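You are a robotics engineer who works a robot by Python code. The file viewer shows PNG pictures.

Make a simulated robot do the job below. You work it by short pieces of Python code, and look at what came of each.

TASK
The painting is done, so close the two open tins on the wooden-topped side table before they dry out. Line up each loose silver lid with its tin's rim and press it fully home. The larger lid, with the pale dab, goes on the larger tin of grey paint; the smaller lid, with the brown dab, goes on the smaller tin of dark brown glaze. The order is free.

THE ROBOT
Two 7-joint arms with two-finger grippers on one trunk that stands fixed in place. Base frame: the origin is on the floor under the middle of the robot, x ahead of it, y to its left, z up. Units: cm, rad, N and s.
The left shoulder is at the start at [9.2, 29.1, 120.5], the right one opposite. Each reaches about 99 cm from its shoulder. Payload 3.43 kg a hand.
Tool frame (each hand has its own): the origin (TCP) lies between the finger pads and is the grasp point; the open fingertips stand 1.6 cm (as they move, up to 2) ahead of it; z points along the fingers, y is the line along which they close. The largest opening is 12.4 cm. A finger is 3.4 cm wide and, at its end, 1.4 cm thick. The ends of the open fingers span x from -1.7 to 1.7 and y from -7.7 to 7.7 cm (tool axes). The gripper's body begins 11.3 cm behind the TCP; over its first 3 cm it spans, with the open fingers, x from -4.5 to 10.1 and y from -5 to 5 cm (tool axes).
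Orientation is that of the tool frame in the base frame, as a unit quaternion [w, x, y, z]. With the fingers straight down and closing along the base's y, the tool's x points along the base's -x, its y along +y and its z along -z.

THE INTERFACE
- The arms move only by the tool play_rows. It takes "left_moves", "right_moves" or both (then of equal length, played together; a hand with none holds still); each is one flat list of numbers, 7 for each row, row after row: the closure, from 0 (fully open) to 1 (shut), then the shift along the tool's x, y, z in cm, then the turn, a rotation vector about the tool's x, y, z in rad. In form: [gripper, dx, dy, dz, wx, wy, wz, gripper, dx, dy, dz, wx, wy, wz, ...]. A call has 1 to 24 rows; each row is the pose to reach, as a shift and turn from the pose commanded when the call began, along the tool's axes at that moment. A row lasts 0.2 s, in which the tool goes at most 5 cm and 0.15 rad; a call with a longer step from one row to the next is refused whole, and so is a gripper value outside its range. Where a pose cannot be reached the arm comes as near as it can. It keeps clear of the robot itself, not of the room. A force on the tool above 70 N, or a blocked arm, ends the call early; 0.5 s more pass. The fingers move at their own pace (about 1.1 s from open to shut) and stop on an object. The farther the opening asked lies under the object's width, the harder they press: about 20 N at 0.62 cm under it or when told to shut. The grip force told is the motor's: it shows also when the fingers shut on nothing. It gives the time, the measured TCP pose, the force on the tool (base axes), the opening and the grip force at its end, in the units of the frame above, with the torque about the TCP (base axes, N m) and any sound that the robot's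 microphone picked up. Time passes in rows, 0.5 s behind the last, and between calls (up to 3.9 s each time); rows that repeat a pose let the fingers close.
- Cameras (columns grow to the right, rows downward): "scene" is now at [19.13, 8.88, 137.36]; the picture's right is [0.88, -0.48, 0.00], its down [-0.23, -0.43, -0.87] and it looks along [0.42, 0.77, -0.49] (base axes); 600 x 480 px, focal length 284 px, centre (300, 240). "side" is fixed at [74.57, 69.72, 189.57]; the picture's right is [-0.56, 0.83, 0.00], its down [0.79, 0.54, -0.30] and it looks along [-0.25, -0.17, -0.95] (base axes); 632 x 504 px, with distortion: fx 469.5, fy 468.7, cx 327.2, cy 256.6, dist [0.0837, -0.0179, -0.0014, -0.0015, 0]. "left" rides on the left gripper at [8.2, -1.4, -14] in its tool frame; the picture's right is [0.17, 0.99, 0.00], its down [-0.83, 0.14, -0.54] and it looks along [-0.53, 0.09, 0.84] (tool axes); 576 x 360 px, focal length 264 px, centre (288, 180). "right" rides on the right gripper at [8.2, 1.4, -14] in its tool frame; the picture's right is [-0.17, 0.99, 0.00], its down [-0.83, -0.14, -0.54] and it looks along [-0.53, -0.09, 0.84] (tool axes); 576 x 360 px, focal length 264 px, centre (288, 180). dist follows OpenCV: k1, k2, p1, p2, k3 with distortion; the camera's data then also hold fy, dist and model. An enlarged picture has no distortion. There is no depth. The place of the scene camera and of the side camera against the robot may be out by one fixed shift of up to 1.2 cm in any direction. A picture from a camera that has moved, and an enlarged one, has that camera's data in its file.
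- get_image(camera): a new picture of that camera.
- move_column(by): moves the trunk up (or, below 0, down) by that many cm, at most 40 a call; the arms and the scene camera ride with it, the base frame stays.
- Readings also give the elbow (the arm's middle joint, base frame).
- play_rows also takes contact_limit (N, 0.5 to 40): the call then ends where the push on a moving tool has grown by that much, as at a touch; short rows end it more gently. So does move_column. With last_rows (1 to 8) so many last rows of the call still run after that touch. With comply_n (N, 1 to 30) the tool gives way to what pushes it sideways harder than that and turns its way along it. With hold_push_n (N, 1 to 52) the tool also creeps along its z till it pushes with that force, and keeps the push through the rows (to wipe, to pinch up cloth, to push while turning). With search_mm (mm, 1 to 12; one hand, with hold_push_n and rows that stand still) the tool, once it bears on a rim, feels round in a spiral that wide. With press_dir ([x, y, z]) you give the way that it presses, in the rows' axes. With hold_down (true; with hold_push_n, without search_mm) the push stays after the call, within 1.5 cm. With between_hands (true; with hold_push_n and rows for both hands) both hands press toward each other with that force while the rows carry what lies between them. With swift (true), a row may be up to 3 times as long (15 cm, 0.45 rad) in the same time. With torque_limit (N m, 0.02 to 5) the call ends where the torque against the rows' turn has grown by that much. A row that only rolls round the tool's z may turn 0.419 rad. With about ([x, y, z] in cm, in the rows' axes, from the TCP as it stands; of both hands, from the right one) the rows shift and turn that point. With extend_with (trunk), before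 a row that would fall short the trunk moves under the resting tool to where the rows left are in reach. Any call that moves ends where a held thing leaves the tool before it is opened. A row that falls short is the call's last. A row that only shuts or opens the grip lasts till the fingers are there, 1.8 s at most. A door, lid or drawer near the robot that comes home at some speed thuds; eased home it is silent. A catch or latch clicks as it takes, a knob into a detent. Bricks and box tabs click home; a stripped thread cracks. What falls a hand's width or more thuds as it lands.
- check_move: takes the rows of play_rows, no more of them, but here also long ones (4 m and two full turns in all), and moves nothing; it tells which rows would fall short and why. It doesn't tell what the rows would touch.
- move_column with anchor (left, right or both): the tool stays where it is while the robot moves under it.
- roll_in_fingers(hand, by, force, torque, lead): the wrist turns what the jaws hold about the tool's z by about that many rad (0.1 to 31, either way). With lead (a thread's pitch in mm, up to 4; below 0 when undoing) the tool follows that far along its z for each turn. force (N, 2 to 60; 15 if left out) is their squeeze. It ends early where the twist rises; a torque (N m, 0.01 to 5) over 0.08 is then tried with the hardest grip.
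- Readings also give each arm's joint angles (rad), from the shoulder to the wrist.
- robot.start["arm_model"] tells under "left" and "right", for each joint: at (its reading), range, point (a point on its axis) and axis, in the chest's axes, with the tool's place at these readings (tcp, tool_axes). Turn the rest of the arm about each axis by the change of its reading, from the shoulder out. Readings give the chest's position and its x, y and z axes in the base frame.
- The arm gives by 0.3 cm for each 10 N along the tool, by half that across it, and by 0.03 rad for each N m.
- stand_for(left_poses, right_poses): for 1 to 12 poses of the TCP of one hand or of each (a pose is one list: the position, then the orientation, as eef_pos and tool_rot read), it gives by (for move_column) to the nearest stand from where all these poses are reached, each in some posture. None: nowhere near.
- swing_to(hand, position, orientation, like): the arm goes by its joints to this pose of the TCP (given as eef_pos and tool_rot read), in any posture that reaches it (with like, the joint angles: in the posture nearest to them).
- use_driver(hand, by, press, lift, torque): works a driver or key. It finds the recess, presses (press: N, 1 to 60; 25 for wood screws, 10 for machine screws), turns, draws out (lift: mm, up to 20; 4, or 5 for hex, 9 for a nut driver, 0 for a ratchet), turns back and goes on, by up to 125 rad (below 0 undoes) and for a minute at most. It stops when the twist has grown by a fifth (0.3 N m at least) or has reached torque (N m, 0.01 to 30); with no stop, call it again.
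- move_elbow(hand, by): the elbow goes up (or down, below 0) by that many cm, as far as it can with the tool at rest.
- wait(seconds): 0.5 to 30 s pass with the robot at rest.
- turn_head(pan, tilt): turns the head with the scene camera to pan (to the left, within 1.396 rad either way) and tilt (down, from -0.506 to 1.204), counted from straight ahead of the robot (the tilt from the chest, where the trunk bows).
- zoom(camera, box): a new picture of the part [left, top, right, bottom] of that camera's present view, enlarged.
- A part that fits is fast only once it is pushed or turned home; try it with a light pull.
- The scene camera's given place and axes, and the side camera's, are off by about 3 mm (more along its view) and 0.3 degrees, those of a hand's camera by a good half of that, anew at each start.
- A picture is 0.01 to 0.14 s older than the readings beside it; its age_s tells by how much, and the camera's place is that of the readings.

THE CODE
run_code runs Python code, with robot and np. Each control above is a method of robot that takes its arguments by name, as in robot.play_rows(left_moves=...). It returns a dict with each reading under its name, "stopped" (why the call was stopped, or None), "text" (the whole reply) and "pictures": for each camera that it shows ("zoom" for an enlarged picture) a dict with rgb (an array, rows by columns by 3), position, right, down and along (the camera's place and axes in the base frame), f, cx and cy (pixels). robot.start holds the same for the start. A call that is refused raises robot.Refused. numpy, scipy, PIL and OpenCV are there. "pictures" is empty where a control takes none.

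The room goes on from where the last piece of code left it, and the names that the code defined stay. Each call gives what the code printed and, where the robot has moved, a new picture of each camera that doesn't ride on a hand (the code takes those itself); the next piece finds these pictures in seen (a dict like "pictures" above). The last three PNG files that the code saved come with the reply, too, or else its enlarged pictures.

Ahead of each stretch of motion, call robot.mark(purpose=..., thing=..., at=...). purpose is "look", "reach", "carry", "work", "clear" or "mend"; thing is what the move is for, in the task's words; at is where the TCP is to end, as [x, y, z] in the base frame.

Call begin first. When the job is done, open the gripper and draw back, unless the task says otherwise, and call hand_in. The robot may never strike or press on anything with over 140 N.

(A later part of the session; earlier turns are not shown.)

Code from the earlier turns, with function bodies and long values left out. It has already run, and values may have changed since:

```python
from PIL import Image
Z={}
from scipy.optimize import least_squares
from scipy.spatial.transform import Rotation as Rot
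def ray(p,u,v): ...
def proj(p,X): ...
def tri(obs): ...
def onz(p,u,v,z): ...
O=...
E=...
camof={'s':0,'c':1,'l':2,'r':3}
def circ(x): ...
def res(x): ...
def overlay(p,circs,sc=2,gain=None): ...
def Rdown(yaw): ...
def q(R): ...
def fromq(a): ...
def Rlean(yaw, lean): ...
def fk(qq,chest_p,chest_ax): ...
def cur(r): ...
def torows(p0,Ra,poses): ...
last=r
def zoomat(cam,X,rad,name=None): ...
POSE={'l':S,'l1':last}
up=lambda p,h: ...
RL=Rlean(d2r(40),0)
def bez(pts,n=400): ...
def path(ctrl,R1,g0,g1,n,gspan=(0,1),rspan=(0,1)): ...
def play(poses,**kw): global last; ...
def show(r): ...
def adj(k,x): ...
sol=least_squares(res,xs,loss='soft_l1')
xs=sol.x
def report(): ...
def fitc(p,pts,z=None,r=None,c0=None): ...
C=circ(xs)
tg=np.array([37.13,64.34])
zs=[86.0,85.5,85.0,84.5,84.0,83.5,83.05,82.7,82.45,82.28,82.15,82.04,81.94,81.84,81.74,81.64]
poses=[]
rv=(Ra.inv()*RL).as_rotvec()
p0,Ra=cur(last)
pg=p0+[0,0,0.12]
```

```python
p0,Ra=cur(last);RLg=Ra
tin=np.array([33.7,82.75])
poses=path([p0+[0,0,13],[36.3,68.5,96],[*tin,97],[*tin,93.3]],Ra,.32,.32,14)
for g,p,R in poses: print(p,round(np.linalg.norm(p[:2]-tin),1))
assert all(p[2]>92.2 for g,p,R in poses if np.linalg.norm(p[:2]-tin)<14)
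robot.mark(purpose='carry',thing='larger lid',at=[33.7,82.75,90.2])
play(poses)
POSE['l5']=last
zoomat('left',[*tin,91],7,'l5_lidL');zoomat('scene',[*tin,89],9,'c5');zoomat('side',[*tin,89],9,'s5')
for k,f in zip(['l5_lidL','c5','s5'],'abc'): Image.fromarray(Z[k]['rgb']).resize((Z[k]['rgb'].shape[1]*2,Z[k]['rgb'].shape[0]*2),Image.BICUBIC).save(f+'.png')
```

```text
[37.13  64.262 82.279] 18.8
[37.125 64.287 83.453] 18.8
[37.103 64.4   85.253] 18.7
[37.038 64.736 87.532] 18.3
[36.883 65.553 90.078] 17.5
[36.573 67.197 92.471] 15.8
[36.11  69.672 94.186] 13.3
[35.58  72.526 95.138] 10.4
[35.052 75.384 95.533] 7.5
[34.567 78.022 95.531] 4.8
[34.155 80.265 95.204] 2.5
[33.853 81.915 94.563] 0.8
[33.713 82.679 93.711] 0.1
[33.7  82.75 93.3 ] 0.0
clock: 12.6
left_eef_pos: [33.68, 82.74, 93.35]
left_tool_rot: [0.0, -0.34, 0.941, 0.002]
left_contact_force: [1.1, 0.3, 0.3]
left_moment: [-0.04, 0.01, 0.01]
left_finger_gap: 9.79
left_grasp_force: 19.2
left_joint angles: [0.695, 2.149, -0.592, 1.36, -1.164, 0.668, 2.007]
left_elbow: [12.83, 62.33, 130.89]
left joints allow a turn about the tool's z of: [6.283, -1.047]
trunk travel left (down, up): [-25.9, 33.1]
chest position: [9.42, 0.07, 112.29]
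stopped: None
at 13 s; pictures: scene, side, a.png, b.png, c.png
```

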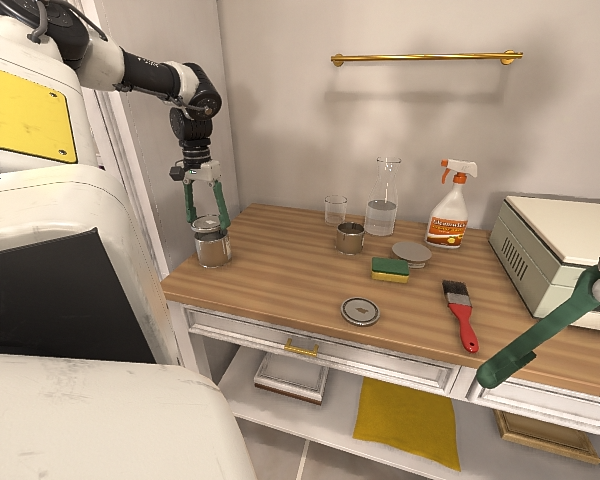

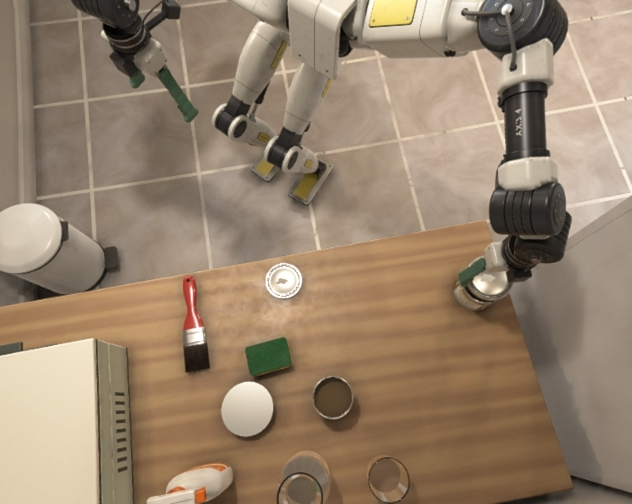

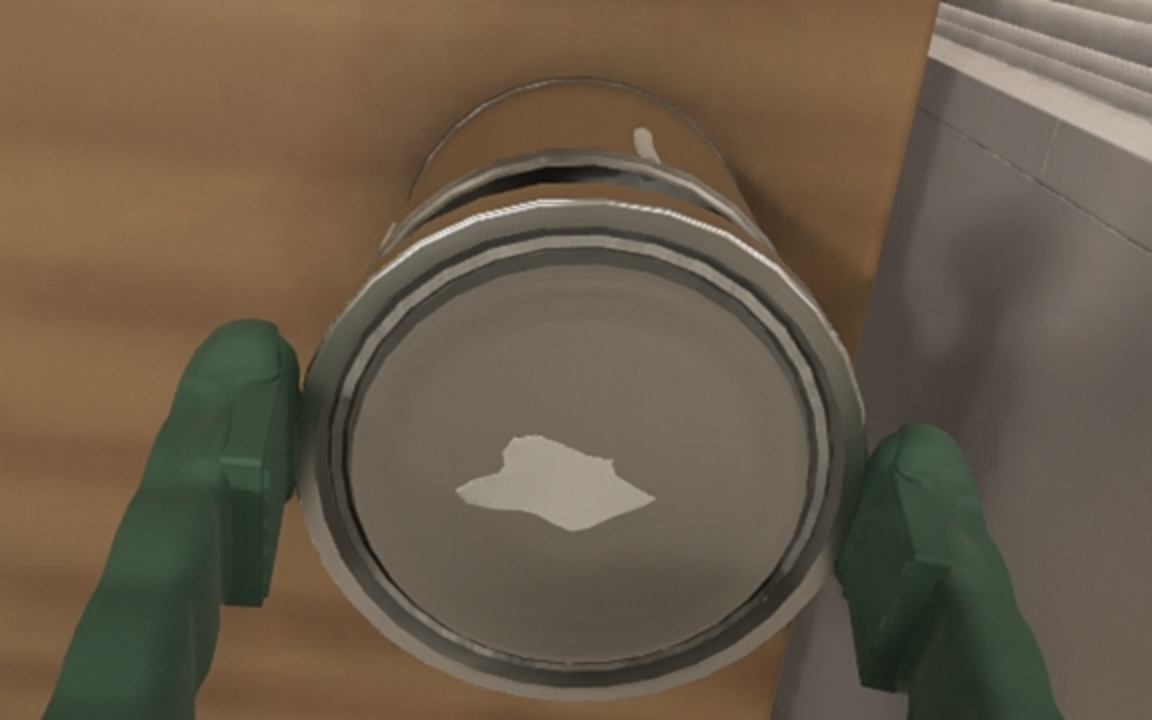

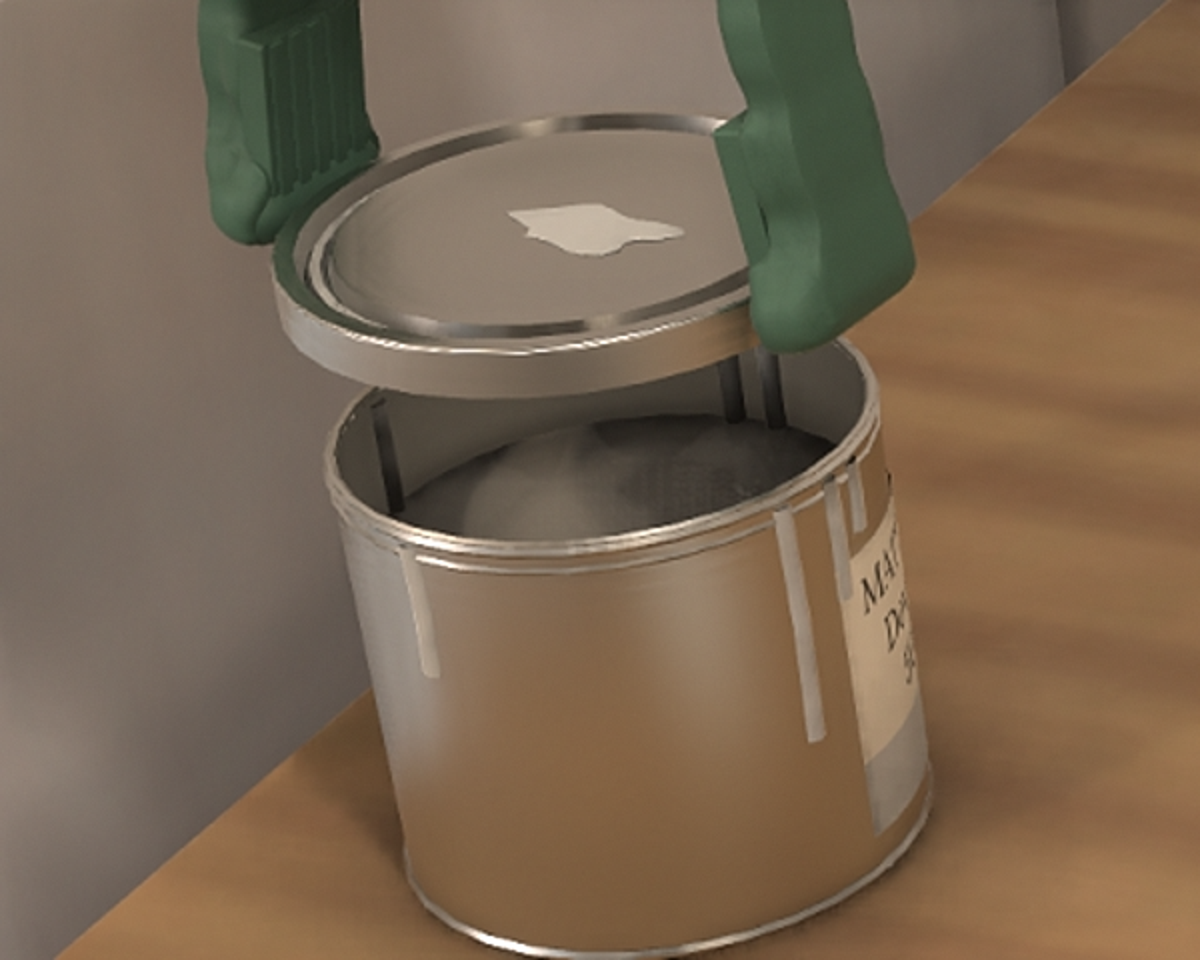

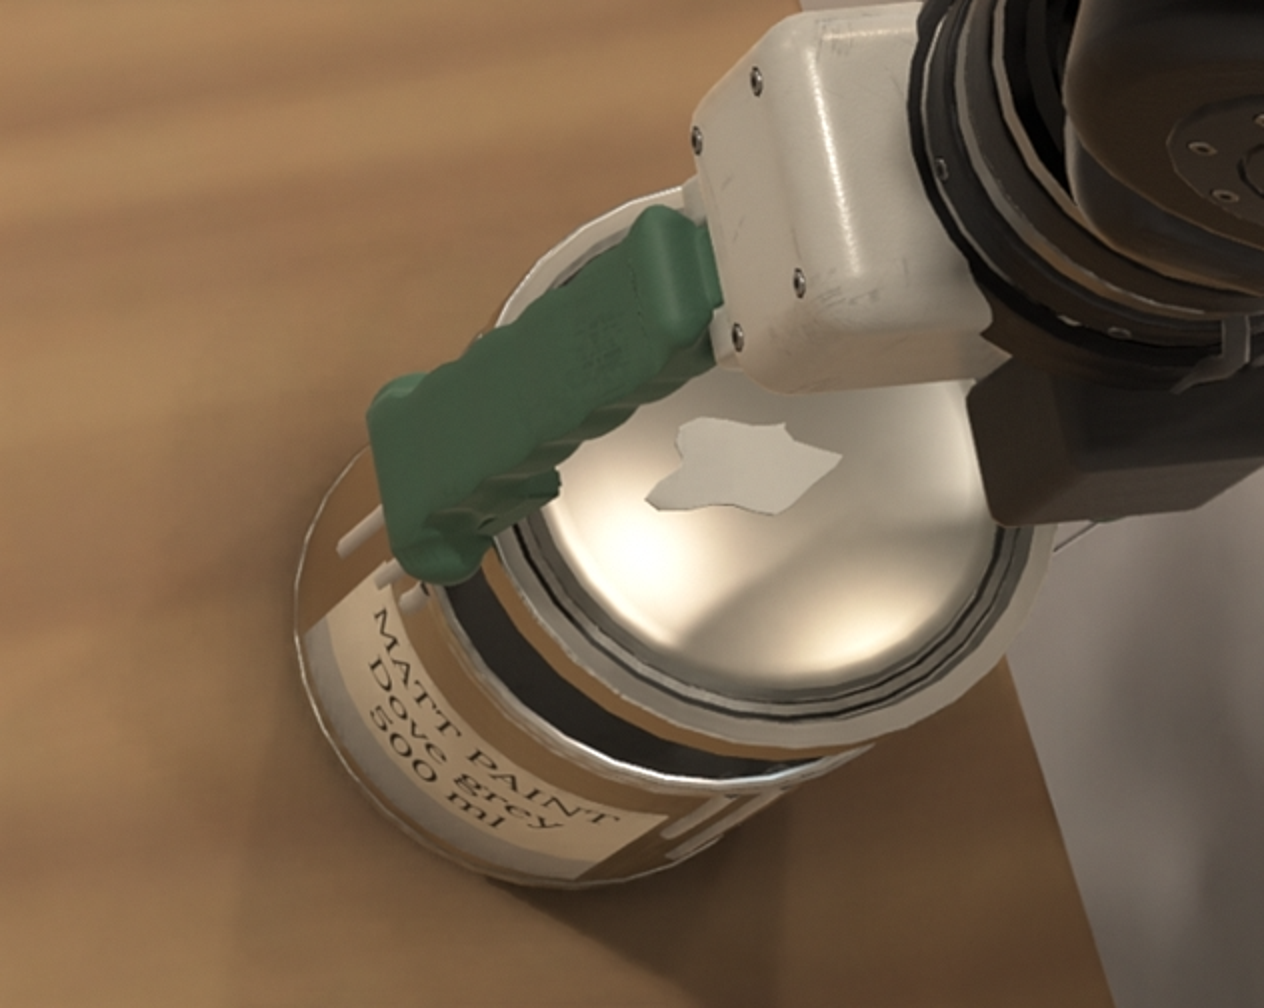

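```python
h=lambda L:[(a/2,b/2) for a,b in L]
def relfit(lid,rim,rl,rt,c0,dz0):
    keys=list(lid)
    def f(v):
        r=[];n=Rot.from_rotvec([v[6],v[7],0]).apply([0,0,1]);ct=v[:3];cl=ct+v[3:6]
        for i,k in enumerate(keys):
            p=adj(k,xs);e=v[8+3*i:11+3*i];p['position']=p['position']+e;r+=list(e/.25)
            for a,b in lid[k]:
                o,d=ray(p,a,b);X=o+d*((cl-o)@n)/(d@n);r.append((np.linalg.norm(X-cl)-rl)/.04)
            for a,b in rim.get(k,[]):
                X=onz(p,a,b,ct[2]);r.append((np.linalg.norm(X-ct)-rt)/.04)
        return np.array(r)
    s=least_squares(f,np.r_[c0,0,0,dz0,0,0,np.zeros(3*len(keys))],loss='soft_l1')
    print('tin',s.x[:3],'lid-tin',s.x[3:6],'tilt deg',np.degrees(s.x[6:8]),'cam',s.x[8:],'rms',np.sqrt(np.mean(s.fun**2)),'sd',np.sqrt(np.diag(np.linalg.inv(s.jac.T@s.jac)))[3:8])
    return s.x
lid={'l5_lidL':h([(575,199),(690,215),(780,270),(845,350),(865,430),(800,610),(710,675),(590,701),(470,680),(370,617),(310,530),(305,385),(355,297),(450,226)]),
'c5':h([(600,114),(500,123),(410,147),(300,207),(272,265),(310,315),(400,346),(490,353),(600,344),(700,319),(700,115)]),
's5':h([(660,191),(580,227),(510,295),(500,550),(560,645),(620,700),(700,735),(780,747),(880,735),(980,677),(1045,580)])}
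rim={'l5_lidL':h([(575,149),(500,160),(440,190),(395,232),(650,162),(710,192),(760,237)]),
'c5':h([(324,460),(345,410),(350,512),(430,545),(520,554),(620,546),(720,522),(820,478),(880,400),(860,352)]),
's5':h([(430,600),(470,672),(540,738),(620,780),(700,793),(780,786),(850,760)])}
v=relfit(lid,rim,4.83,4.755,[33.7,82.75,88.5],4)
for k in lid:
    print(k,fitc(adj(k,xs),lid[k],z=v[2]+v[5],c0=[33,82,4.8]),fitc(adj(k,xs),rim[k],z=v[2],c0=[33,82,4.8]))
```

```text
tin [33.628 82.689 88.504] lid-tin [-0.096  0.028  3.828] tilt deg [-0.153  0.877] cam [-0.098  0.071 -0.06  -0.    -0.251  0.144  0.098  0.121 -0.069] rms 0.7415738082461496 sd [0.021 0.027 0.029 0.003 0.004]
l5_lidL (array([33.626, 82.665,  4.836]), np.float64(0.018610970326335574)) (array([33.606, 82.457,  4.563]), np.float64(0.011886816703549623))
c5 (array([33.434, 82.675,  4.744]), np.float64(0.060393705015607514)) (array([33.574, 82.655,  4.728]), np.float64(0.03176411826885823))
s5 (array([33.416, 82.605,  4.845]), np.float64(0.0361171608968461)) (array([33.521, 82.575,  4.74 ]), np.float64(0.01519604018313922))
at 13 s; pictures: none, as the robot has not moved
```

```python
p0,Ra=cur(last)
tg=p0[:2]+[0.09,-0.02]
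zs=[93.0,92.5,92.0,91.5,91.1,90.8,90.6,90.45,90.3,90.15,90.0,89.85,89.7,89.55]
poses=[(0.32,np.r_[p0[:2]+(tg-p0[:2])*min(1,(i+1)/3),z],Ra) for i,z in enumerate(zs)]
play(poses,contact_limit=4)
def three(X,n,rl=7,rc=8):
    zoomat('left',X,rl,'l'+n);zoomat('scene',X,rc,'c'+n);zoomat('side',X,rc,'s'+n)
    for k,f in zip(['l'+n,'c'+n,'s'+n],'abc'): Image.fromarray(Z[k]['rgb']).resize((Z[k]['rgb'].shape[1]*2,Z[k]['rgb'].shape[0]*2),Image.BICUBIC).save(f+'.png')
three([*tin,88.8],'6')
```

```text
clock: 15.0
left_eef_pos: [33.68, 82.69, 90.51]
left_tool_rot: [0.0, -0.34, 0.941, 0.003]
left_contact_force: [0.0, 0.1, 0.8]
left_moment: [-0.01, -0.01, -0.03]
left_finger_gap: 9.79
left_grasp_force: 19.4
left_joint angles: [0.71, 2.101, -0.606, 1.379, -1.141, 0.614, 2.03]
left_elbow: [13.03, 63.28, 129.09]
left joints allow a turn about the tool's z of: [6.283, -1.047]
trunk travel left (down, up): [-26.0, 33.1]
chest position: [9.42, 0.05, 112.29]
stopped in row 10 (left hand): the force on the tool changed by as much as was asked; the commanded pose now lies on the row's line, as far along as the tool got
stopped: stopped in row 10 (left hand): the force on the tool changed by as much as was asked; the commanded pose now lies on the row's line, as far along as the tool got
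at 15 s; pictures: scene, side, a.png, b.png, c.png
```

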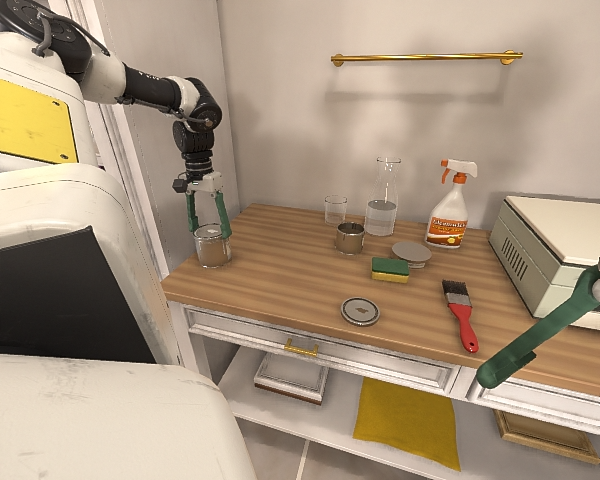

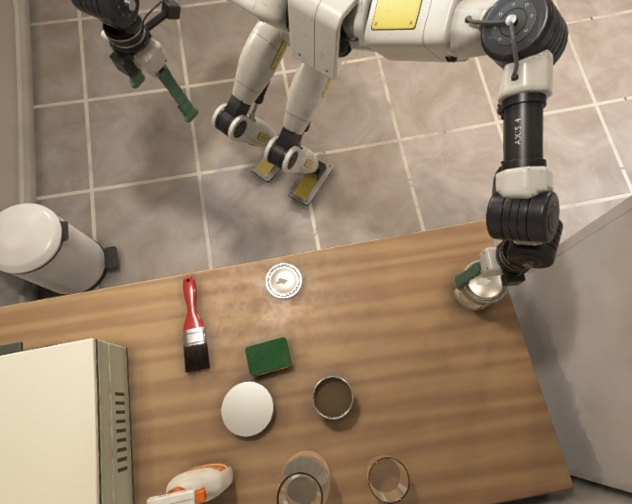

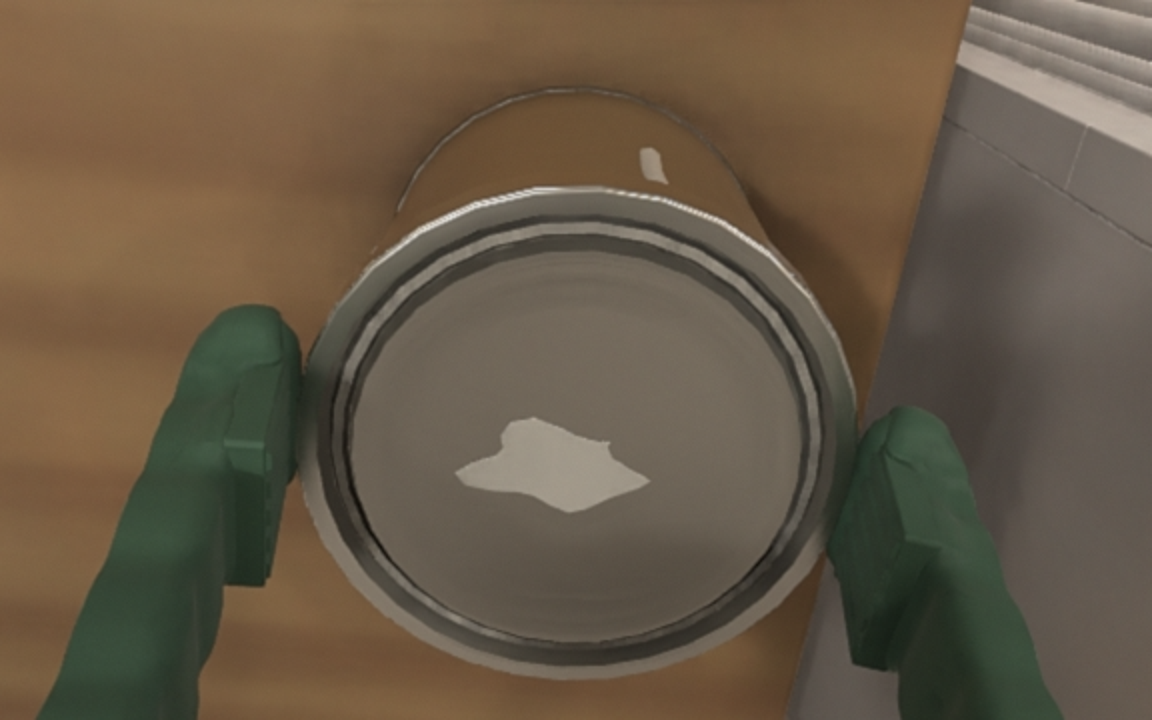

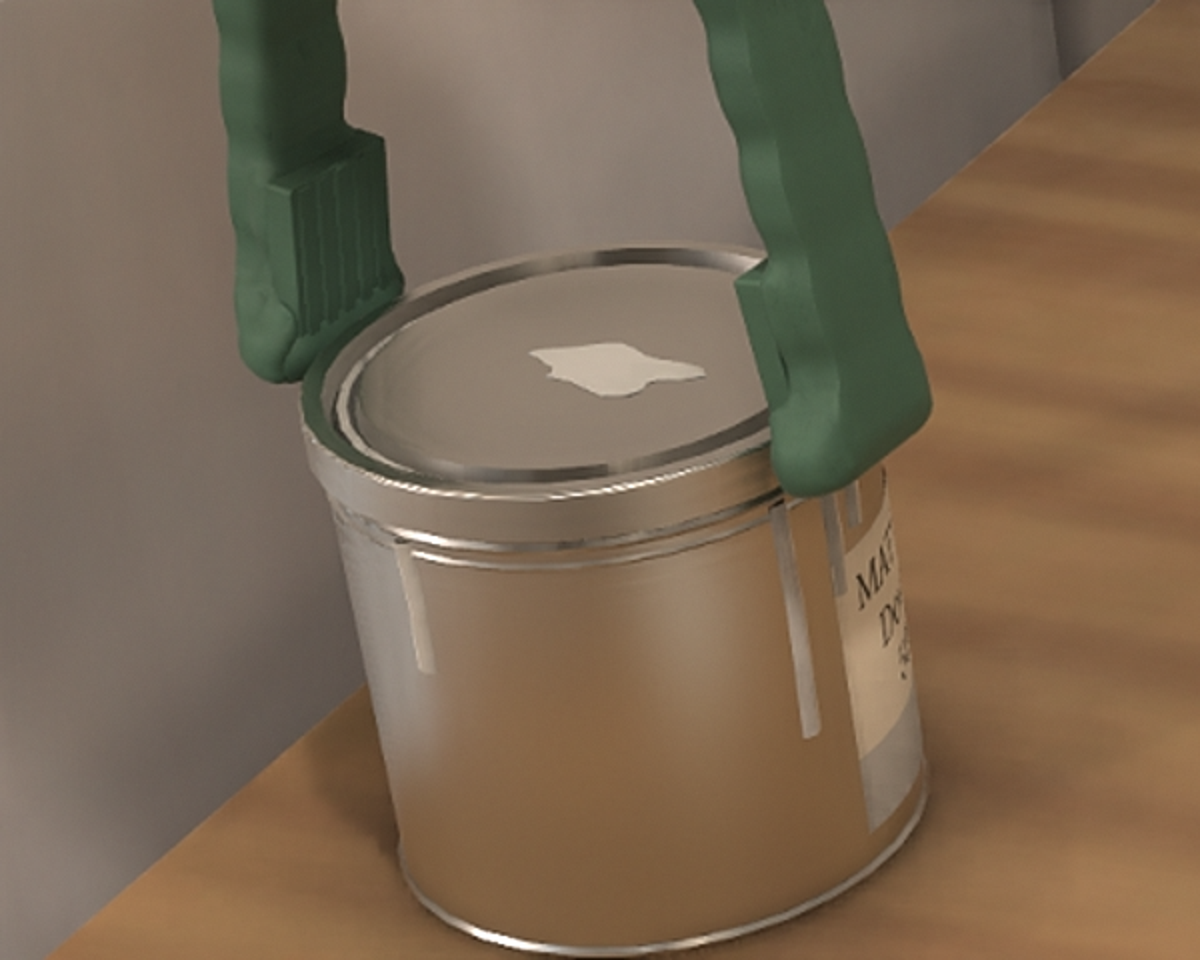

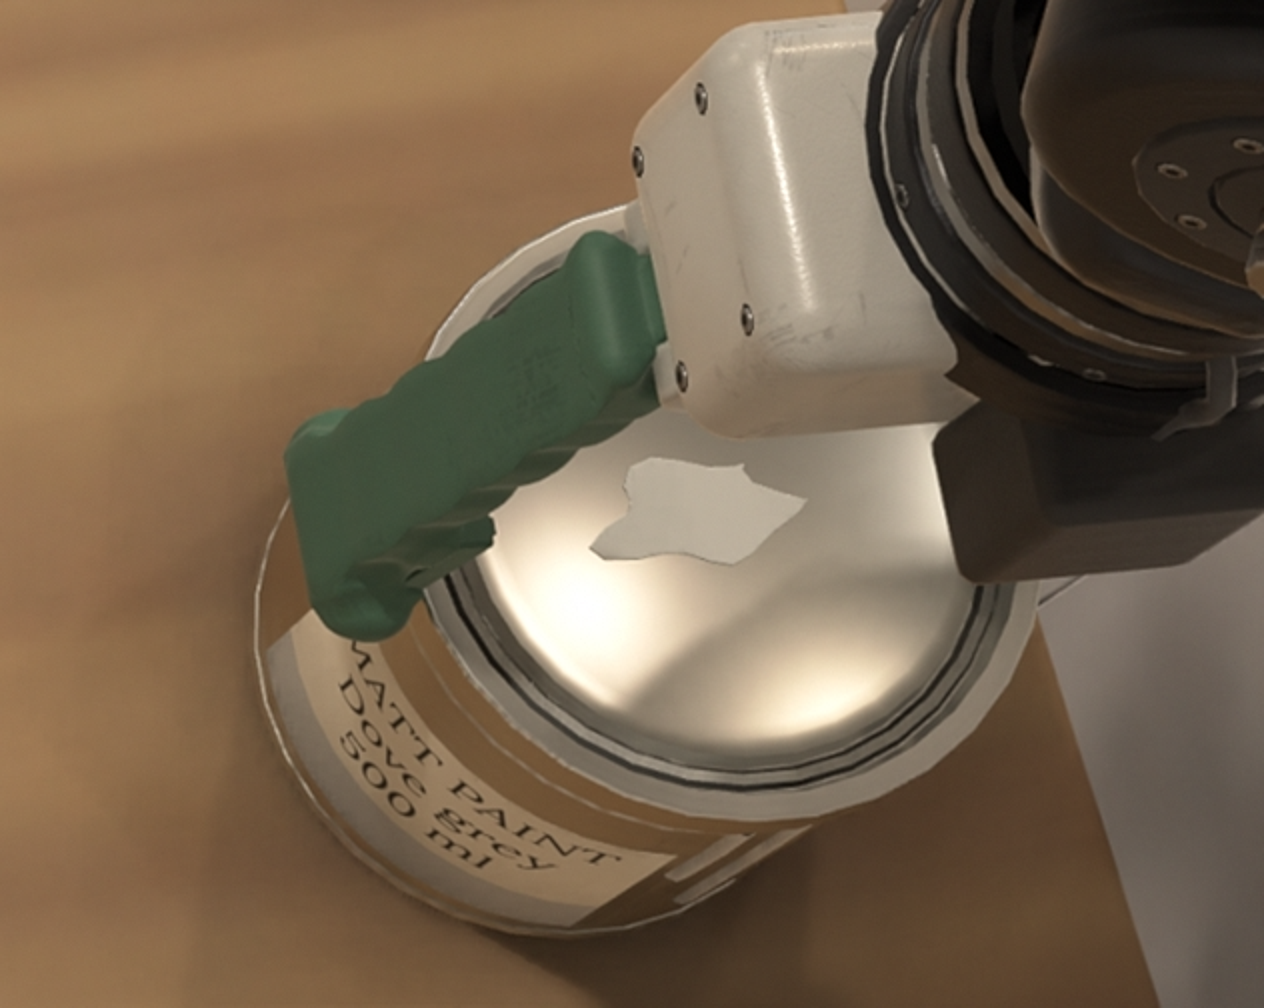

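```python
lid6={'c6':h([(640,243),(540,253),(430,284),(330,345),(300,405),(335,455),(420,490),(510,499),(620,490),(720,463),(730,245)]),
's6':h([(600,209),(510,252),(440,330),(430,610),(510,722),(580,777),(660,810),(740,819),(850,805),(960,740),(1030,640)])}
rim6={'c6':h([(345,508),(425,541),(515,550),(615,542),(715,518)])}
zl=v[2]+v[5]-2.84
for k in lid6: print(k,fitc(adj(k,xs),lid6[k],z=zl,c0=[33,82,4.8]))
print(fitc(adj('c6',xs),[(a-2.5,b-2) for a,b in rim['c5']],z=v[2],c0=[33,82,4.8]))
print(fitc(adj('s_tinL',xs),E['tinL_top']['s_tinL'],z=v[2],c0=[33,82,4.8]))
```

```text
c6 (array([33.582, 82.746,  4.826]), np.float64(0.0316550514202522))
s6 (array([33.425, 82.587,  4.86 ]), np.float64(0.0248804482626568))
(array([33.567, 82.625,  4.728]), np.float64(0.0317275536512608))
(array([33.514, 82.588,  4.742]), np.float64(0.059321256458789974))
at 15 s; pictures: none, as the robot has not moved
```

```python
robot.mark(purpose='work',thing='larger lid',at=[33.75,82.67,89.9])
p0,Ra=cur(last)
poses=[(0.32,p0+[0.07,-0.03,-d],Ra) for d in [0.03,0.2,0.4,0.6,0.8,1.0,1.15,1.3,1.45,1.55,1.55]]
play(poses,contact_limit=40)
three([*tin,88.8],'7')
```

```text
clock: 17.4
left_eef_pos: [33.7, 82.66, 90.02]
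left_tool_rot: [0.003, -0.338, 0.941, 0.008]
left_contact_force: [-1.8, 3.3, 18.1]
left_moment: [0.09, 0.0, -0.19]
left_finger_gap: 9.71
left_grasp_force: 19.3
left_joint angles: [0.717, 2.087, -0.609, 1.388, -1.133, 0.588, 2.033]
left_elbow: [12.6, 63.54, 128.77]
left joints allow a turn about the tool's z of: [6.283, -1.047]
trunk travel left (down, up): [-26.0, 33.1]
chest position: [9.34, -0.17, 112.28]
heard: snap
stopped: None
at 17 s; pictures: scene, side, a.png, b.png, c.png
```

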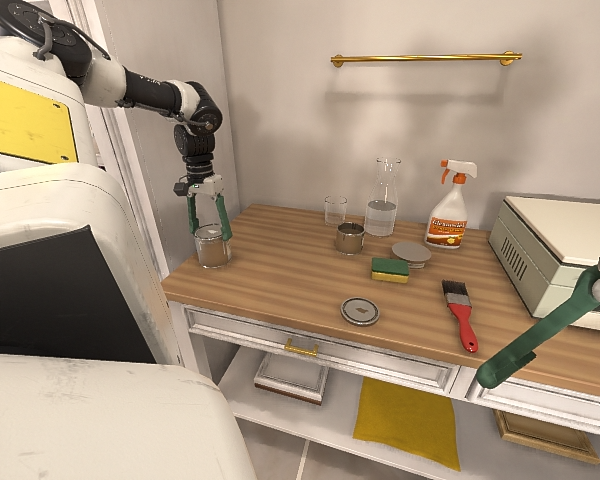

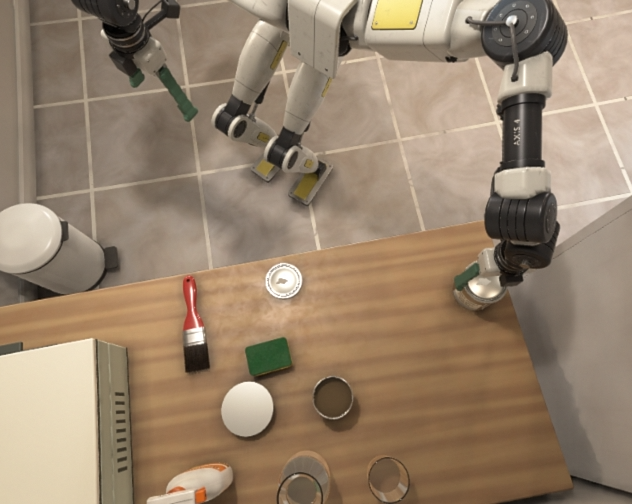

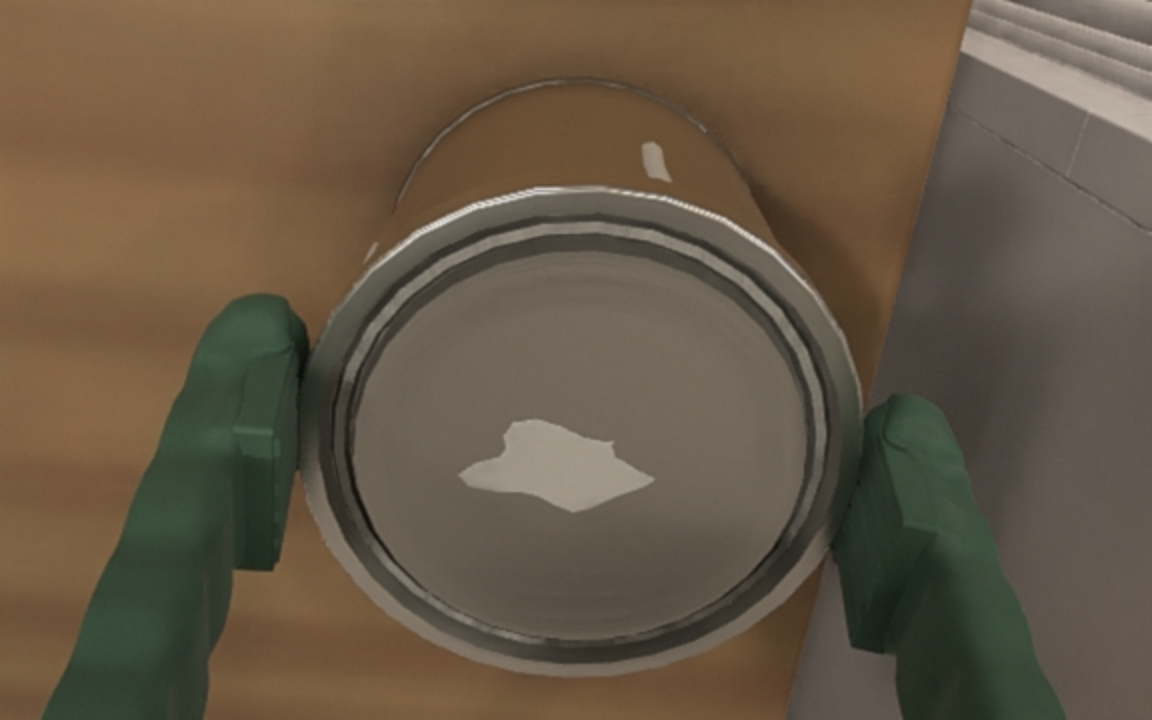

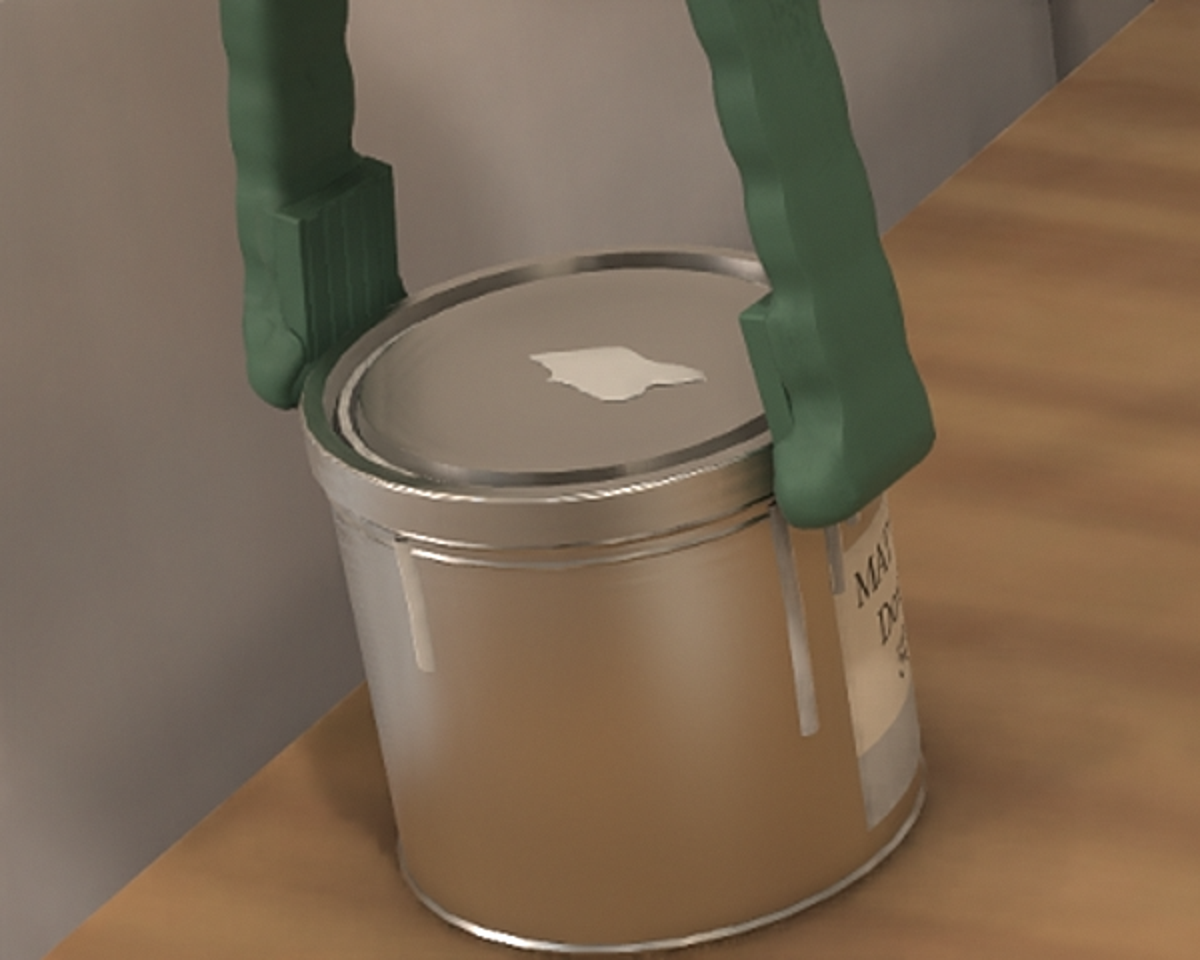

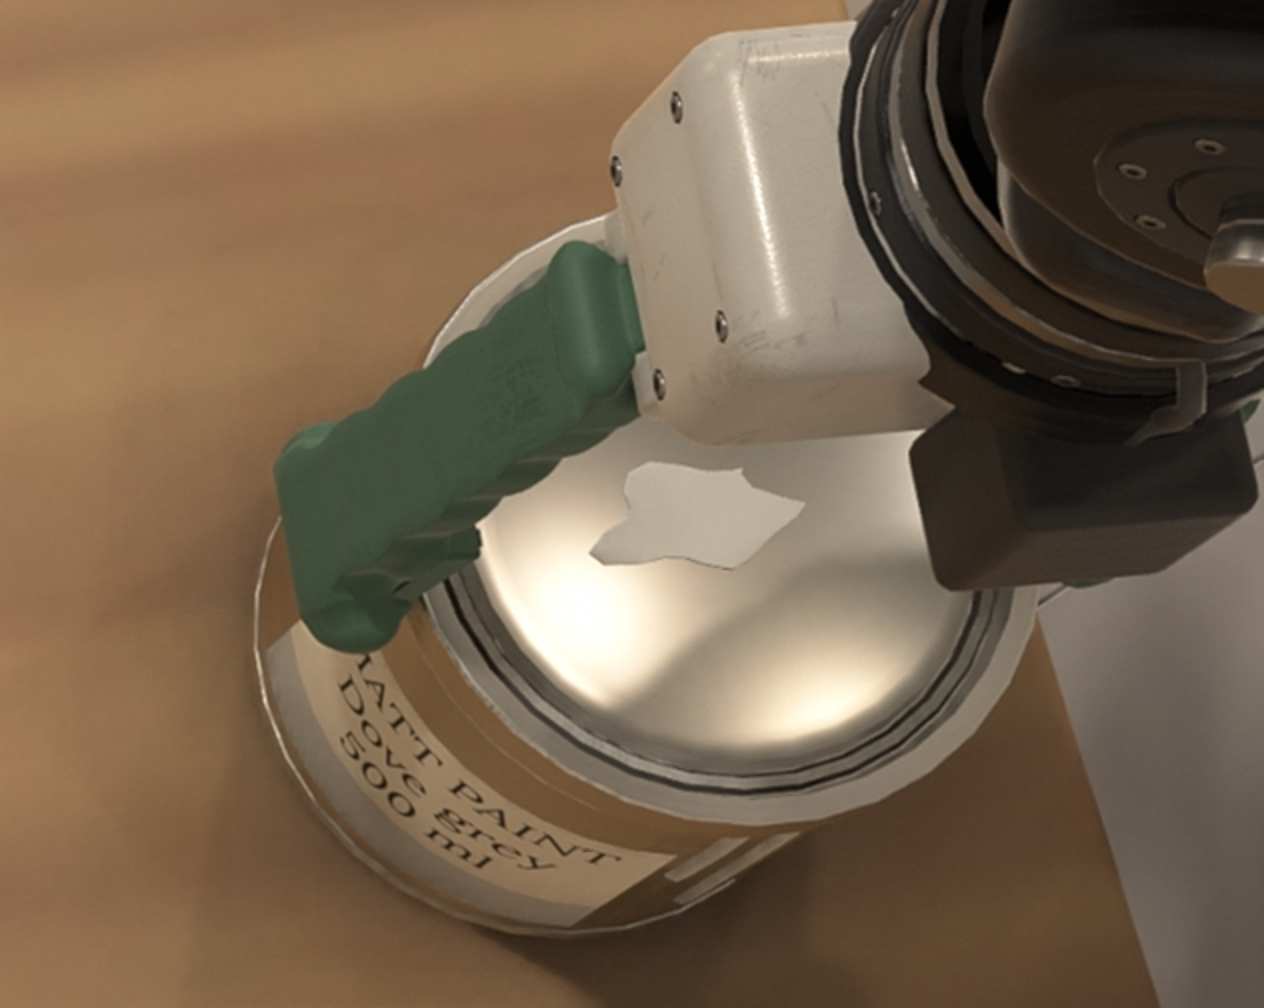

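```python
p0,Ra=cur(last)
poses=[(0.32,p0+[0,0,-d],Ra) for d in [0.25,0.5,0.75,1.0]]
play(poses,contact_limit=25)
three([*tin,88.8],'8')
```

```text
clock: 18.7
left_eef_pos: [33.71, 82.67, 89.47]
left_tool_rot: [0.004, -0.338, 0.941, 0.009]
left_contact_force: [-3.1, 1.5, 26.2]
left_moment: [0.14, 0.06, -0.16]
left_finger_gap: 9.79
left_grasp_force: 18.9
left_joint angles: [0.716, 2.079, -0.609, 1.386, -1.127, 0.578, 2.039]
left_elbow: [12.71, 63.72, 128.23]
left joints allow a turn about the tool's z of: [6.283, -1.047]
trunk travel left (down, up): [-26.0, 33.1]
chest position: [9.36, -0.23, 112.31]
stopped: None
at 19 s; pictures: scene, side, a.png, b.png, c.png
```

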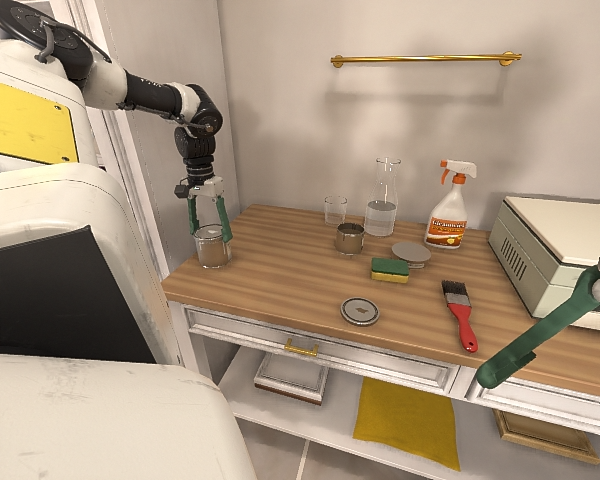

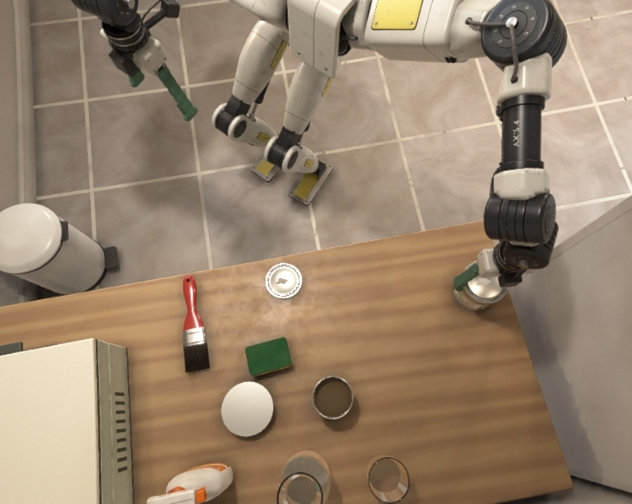

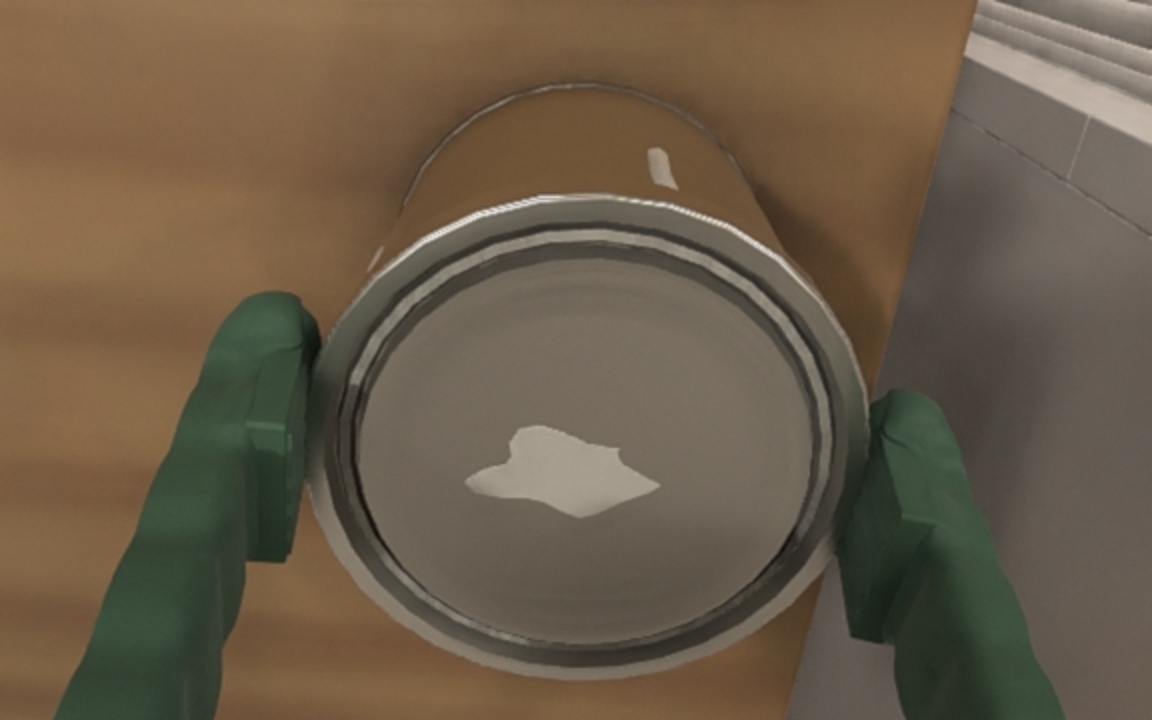

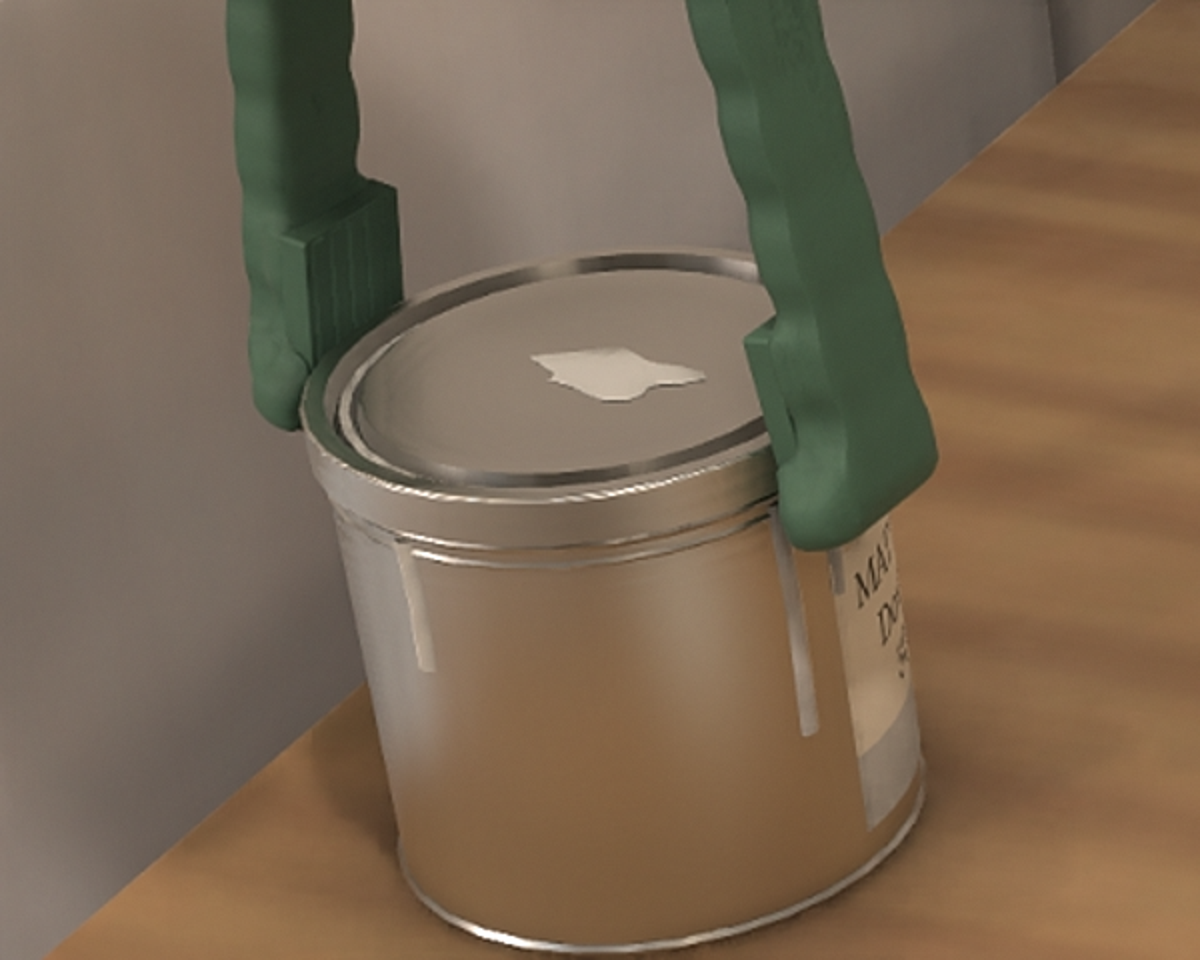

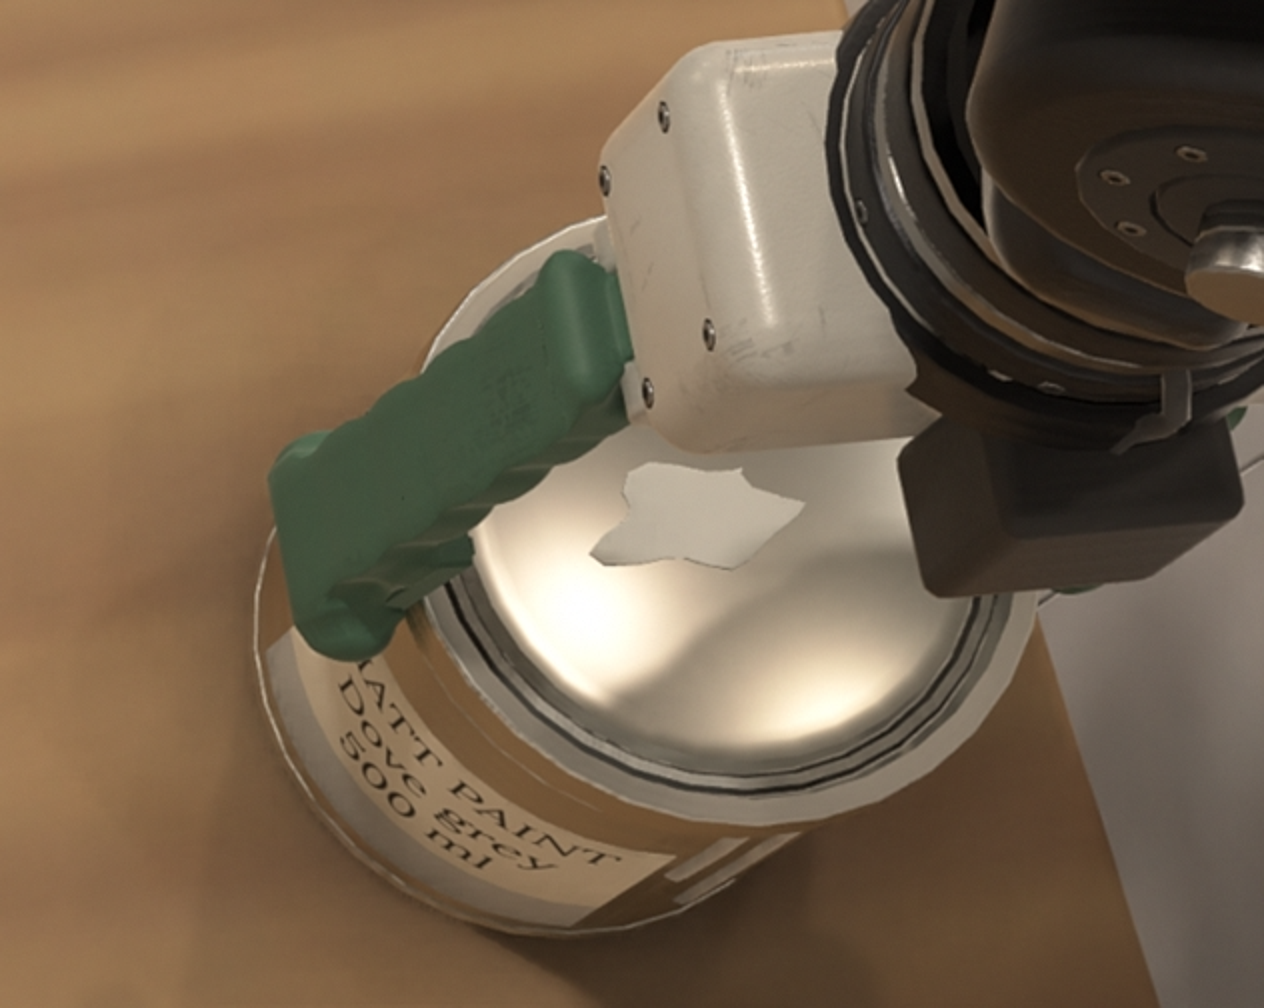

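```python
p0,Ra=cur(last)
poses=[(0.32,p0+[0,0,d],Ra) for d in [0.6,1.2,1.6,1.8,1.8]]
play(poses)
zoomat('scene',[*tin,88.8],8,'c9');zoomat('side',[*tin,88.8],8,'s9')
```

```text
clock: 19.9
left_eef_pos: [33.84, 82.64, 89.59]
left_tool_rot: [-0.001, -0.34, 0.94, 0.001]
left_contact_force: [0.8, 0.6, -5.5]
left_moment: [-0.01, 0.0, 0.0]
left_finger_gap: 9.79
left_grasp_force: 19.0
left_joint angles: [0.714, 2.082, -0.604, 1.382, -1.138, 0.595, 2.035]
left_elbow: [12.72, 63.54, 128.43]
left joints allow a turn about the tool's z of: [6.283, -1.047]
trunk travel left (down, up): [-26.0, 33.1]
chest position: [9.46, 0.1, 112.27]
stopped: None
at 20 s; pictures: scene, side, 267_zoom.png, 269_zoom.png
```

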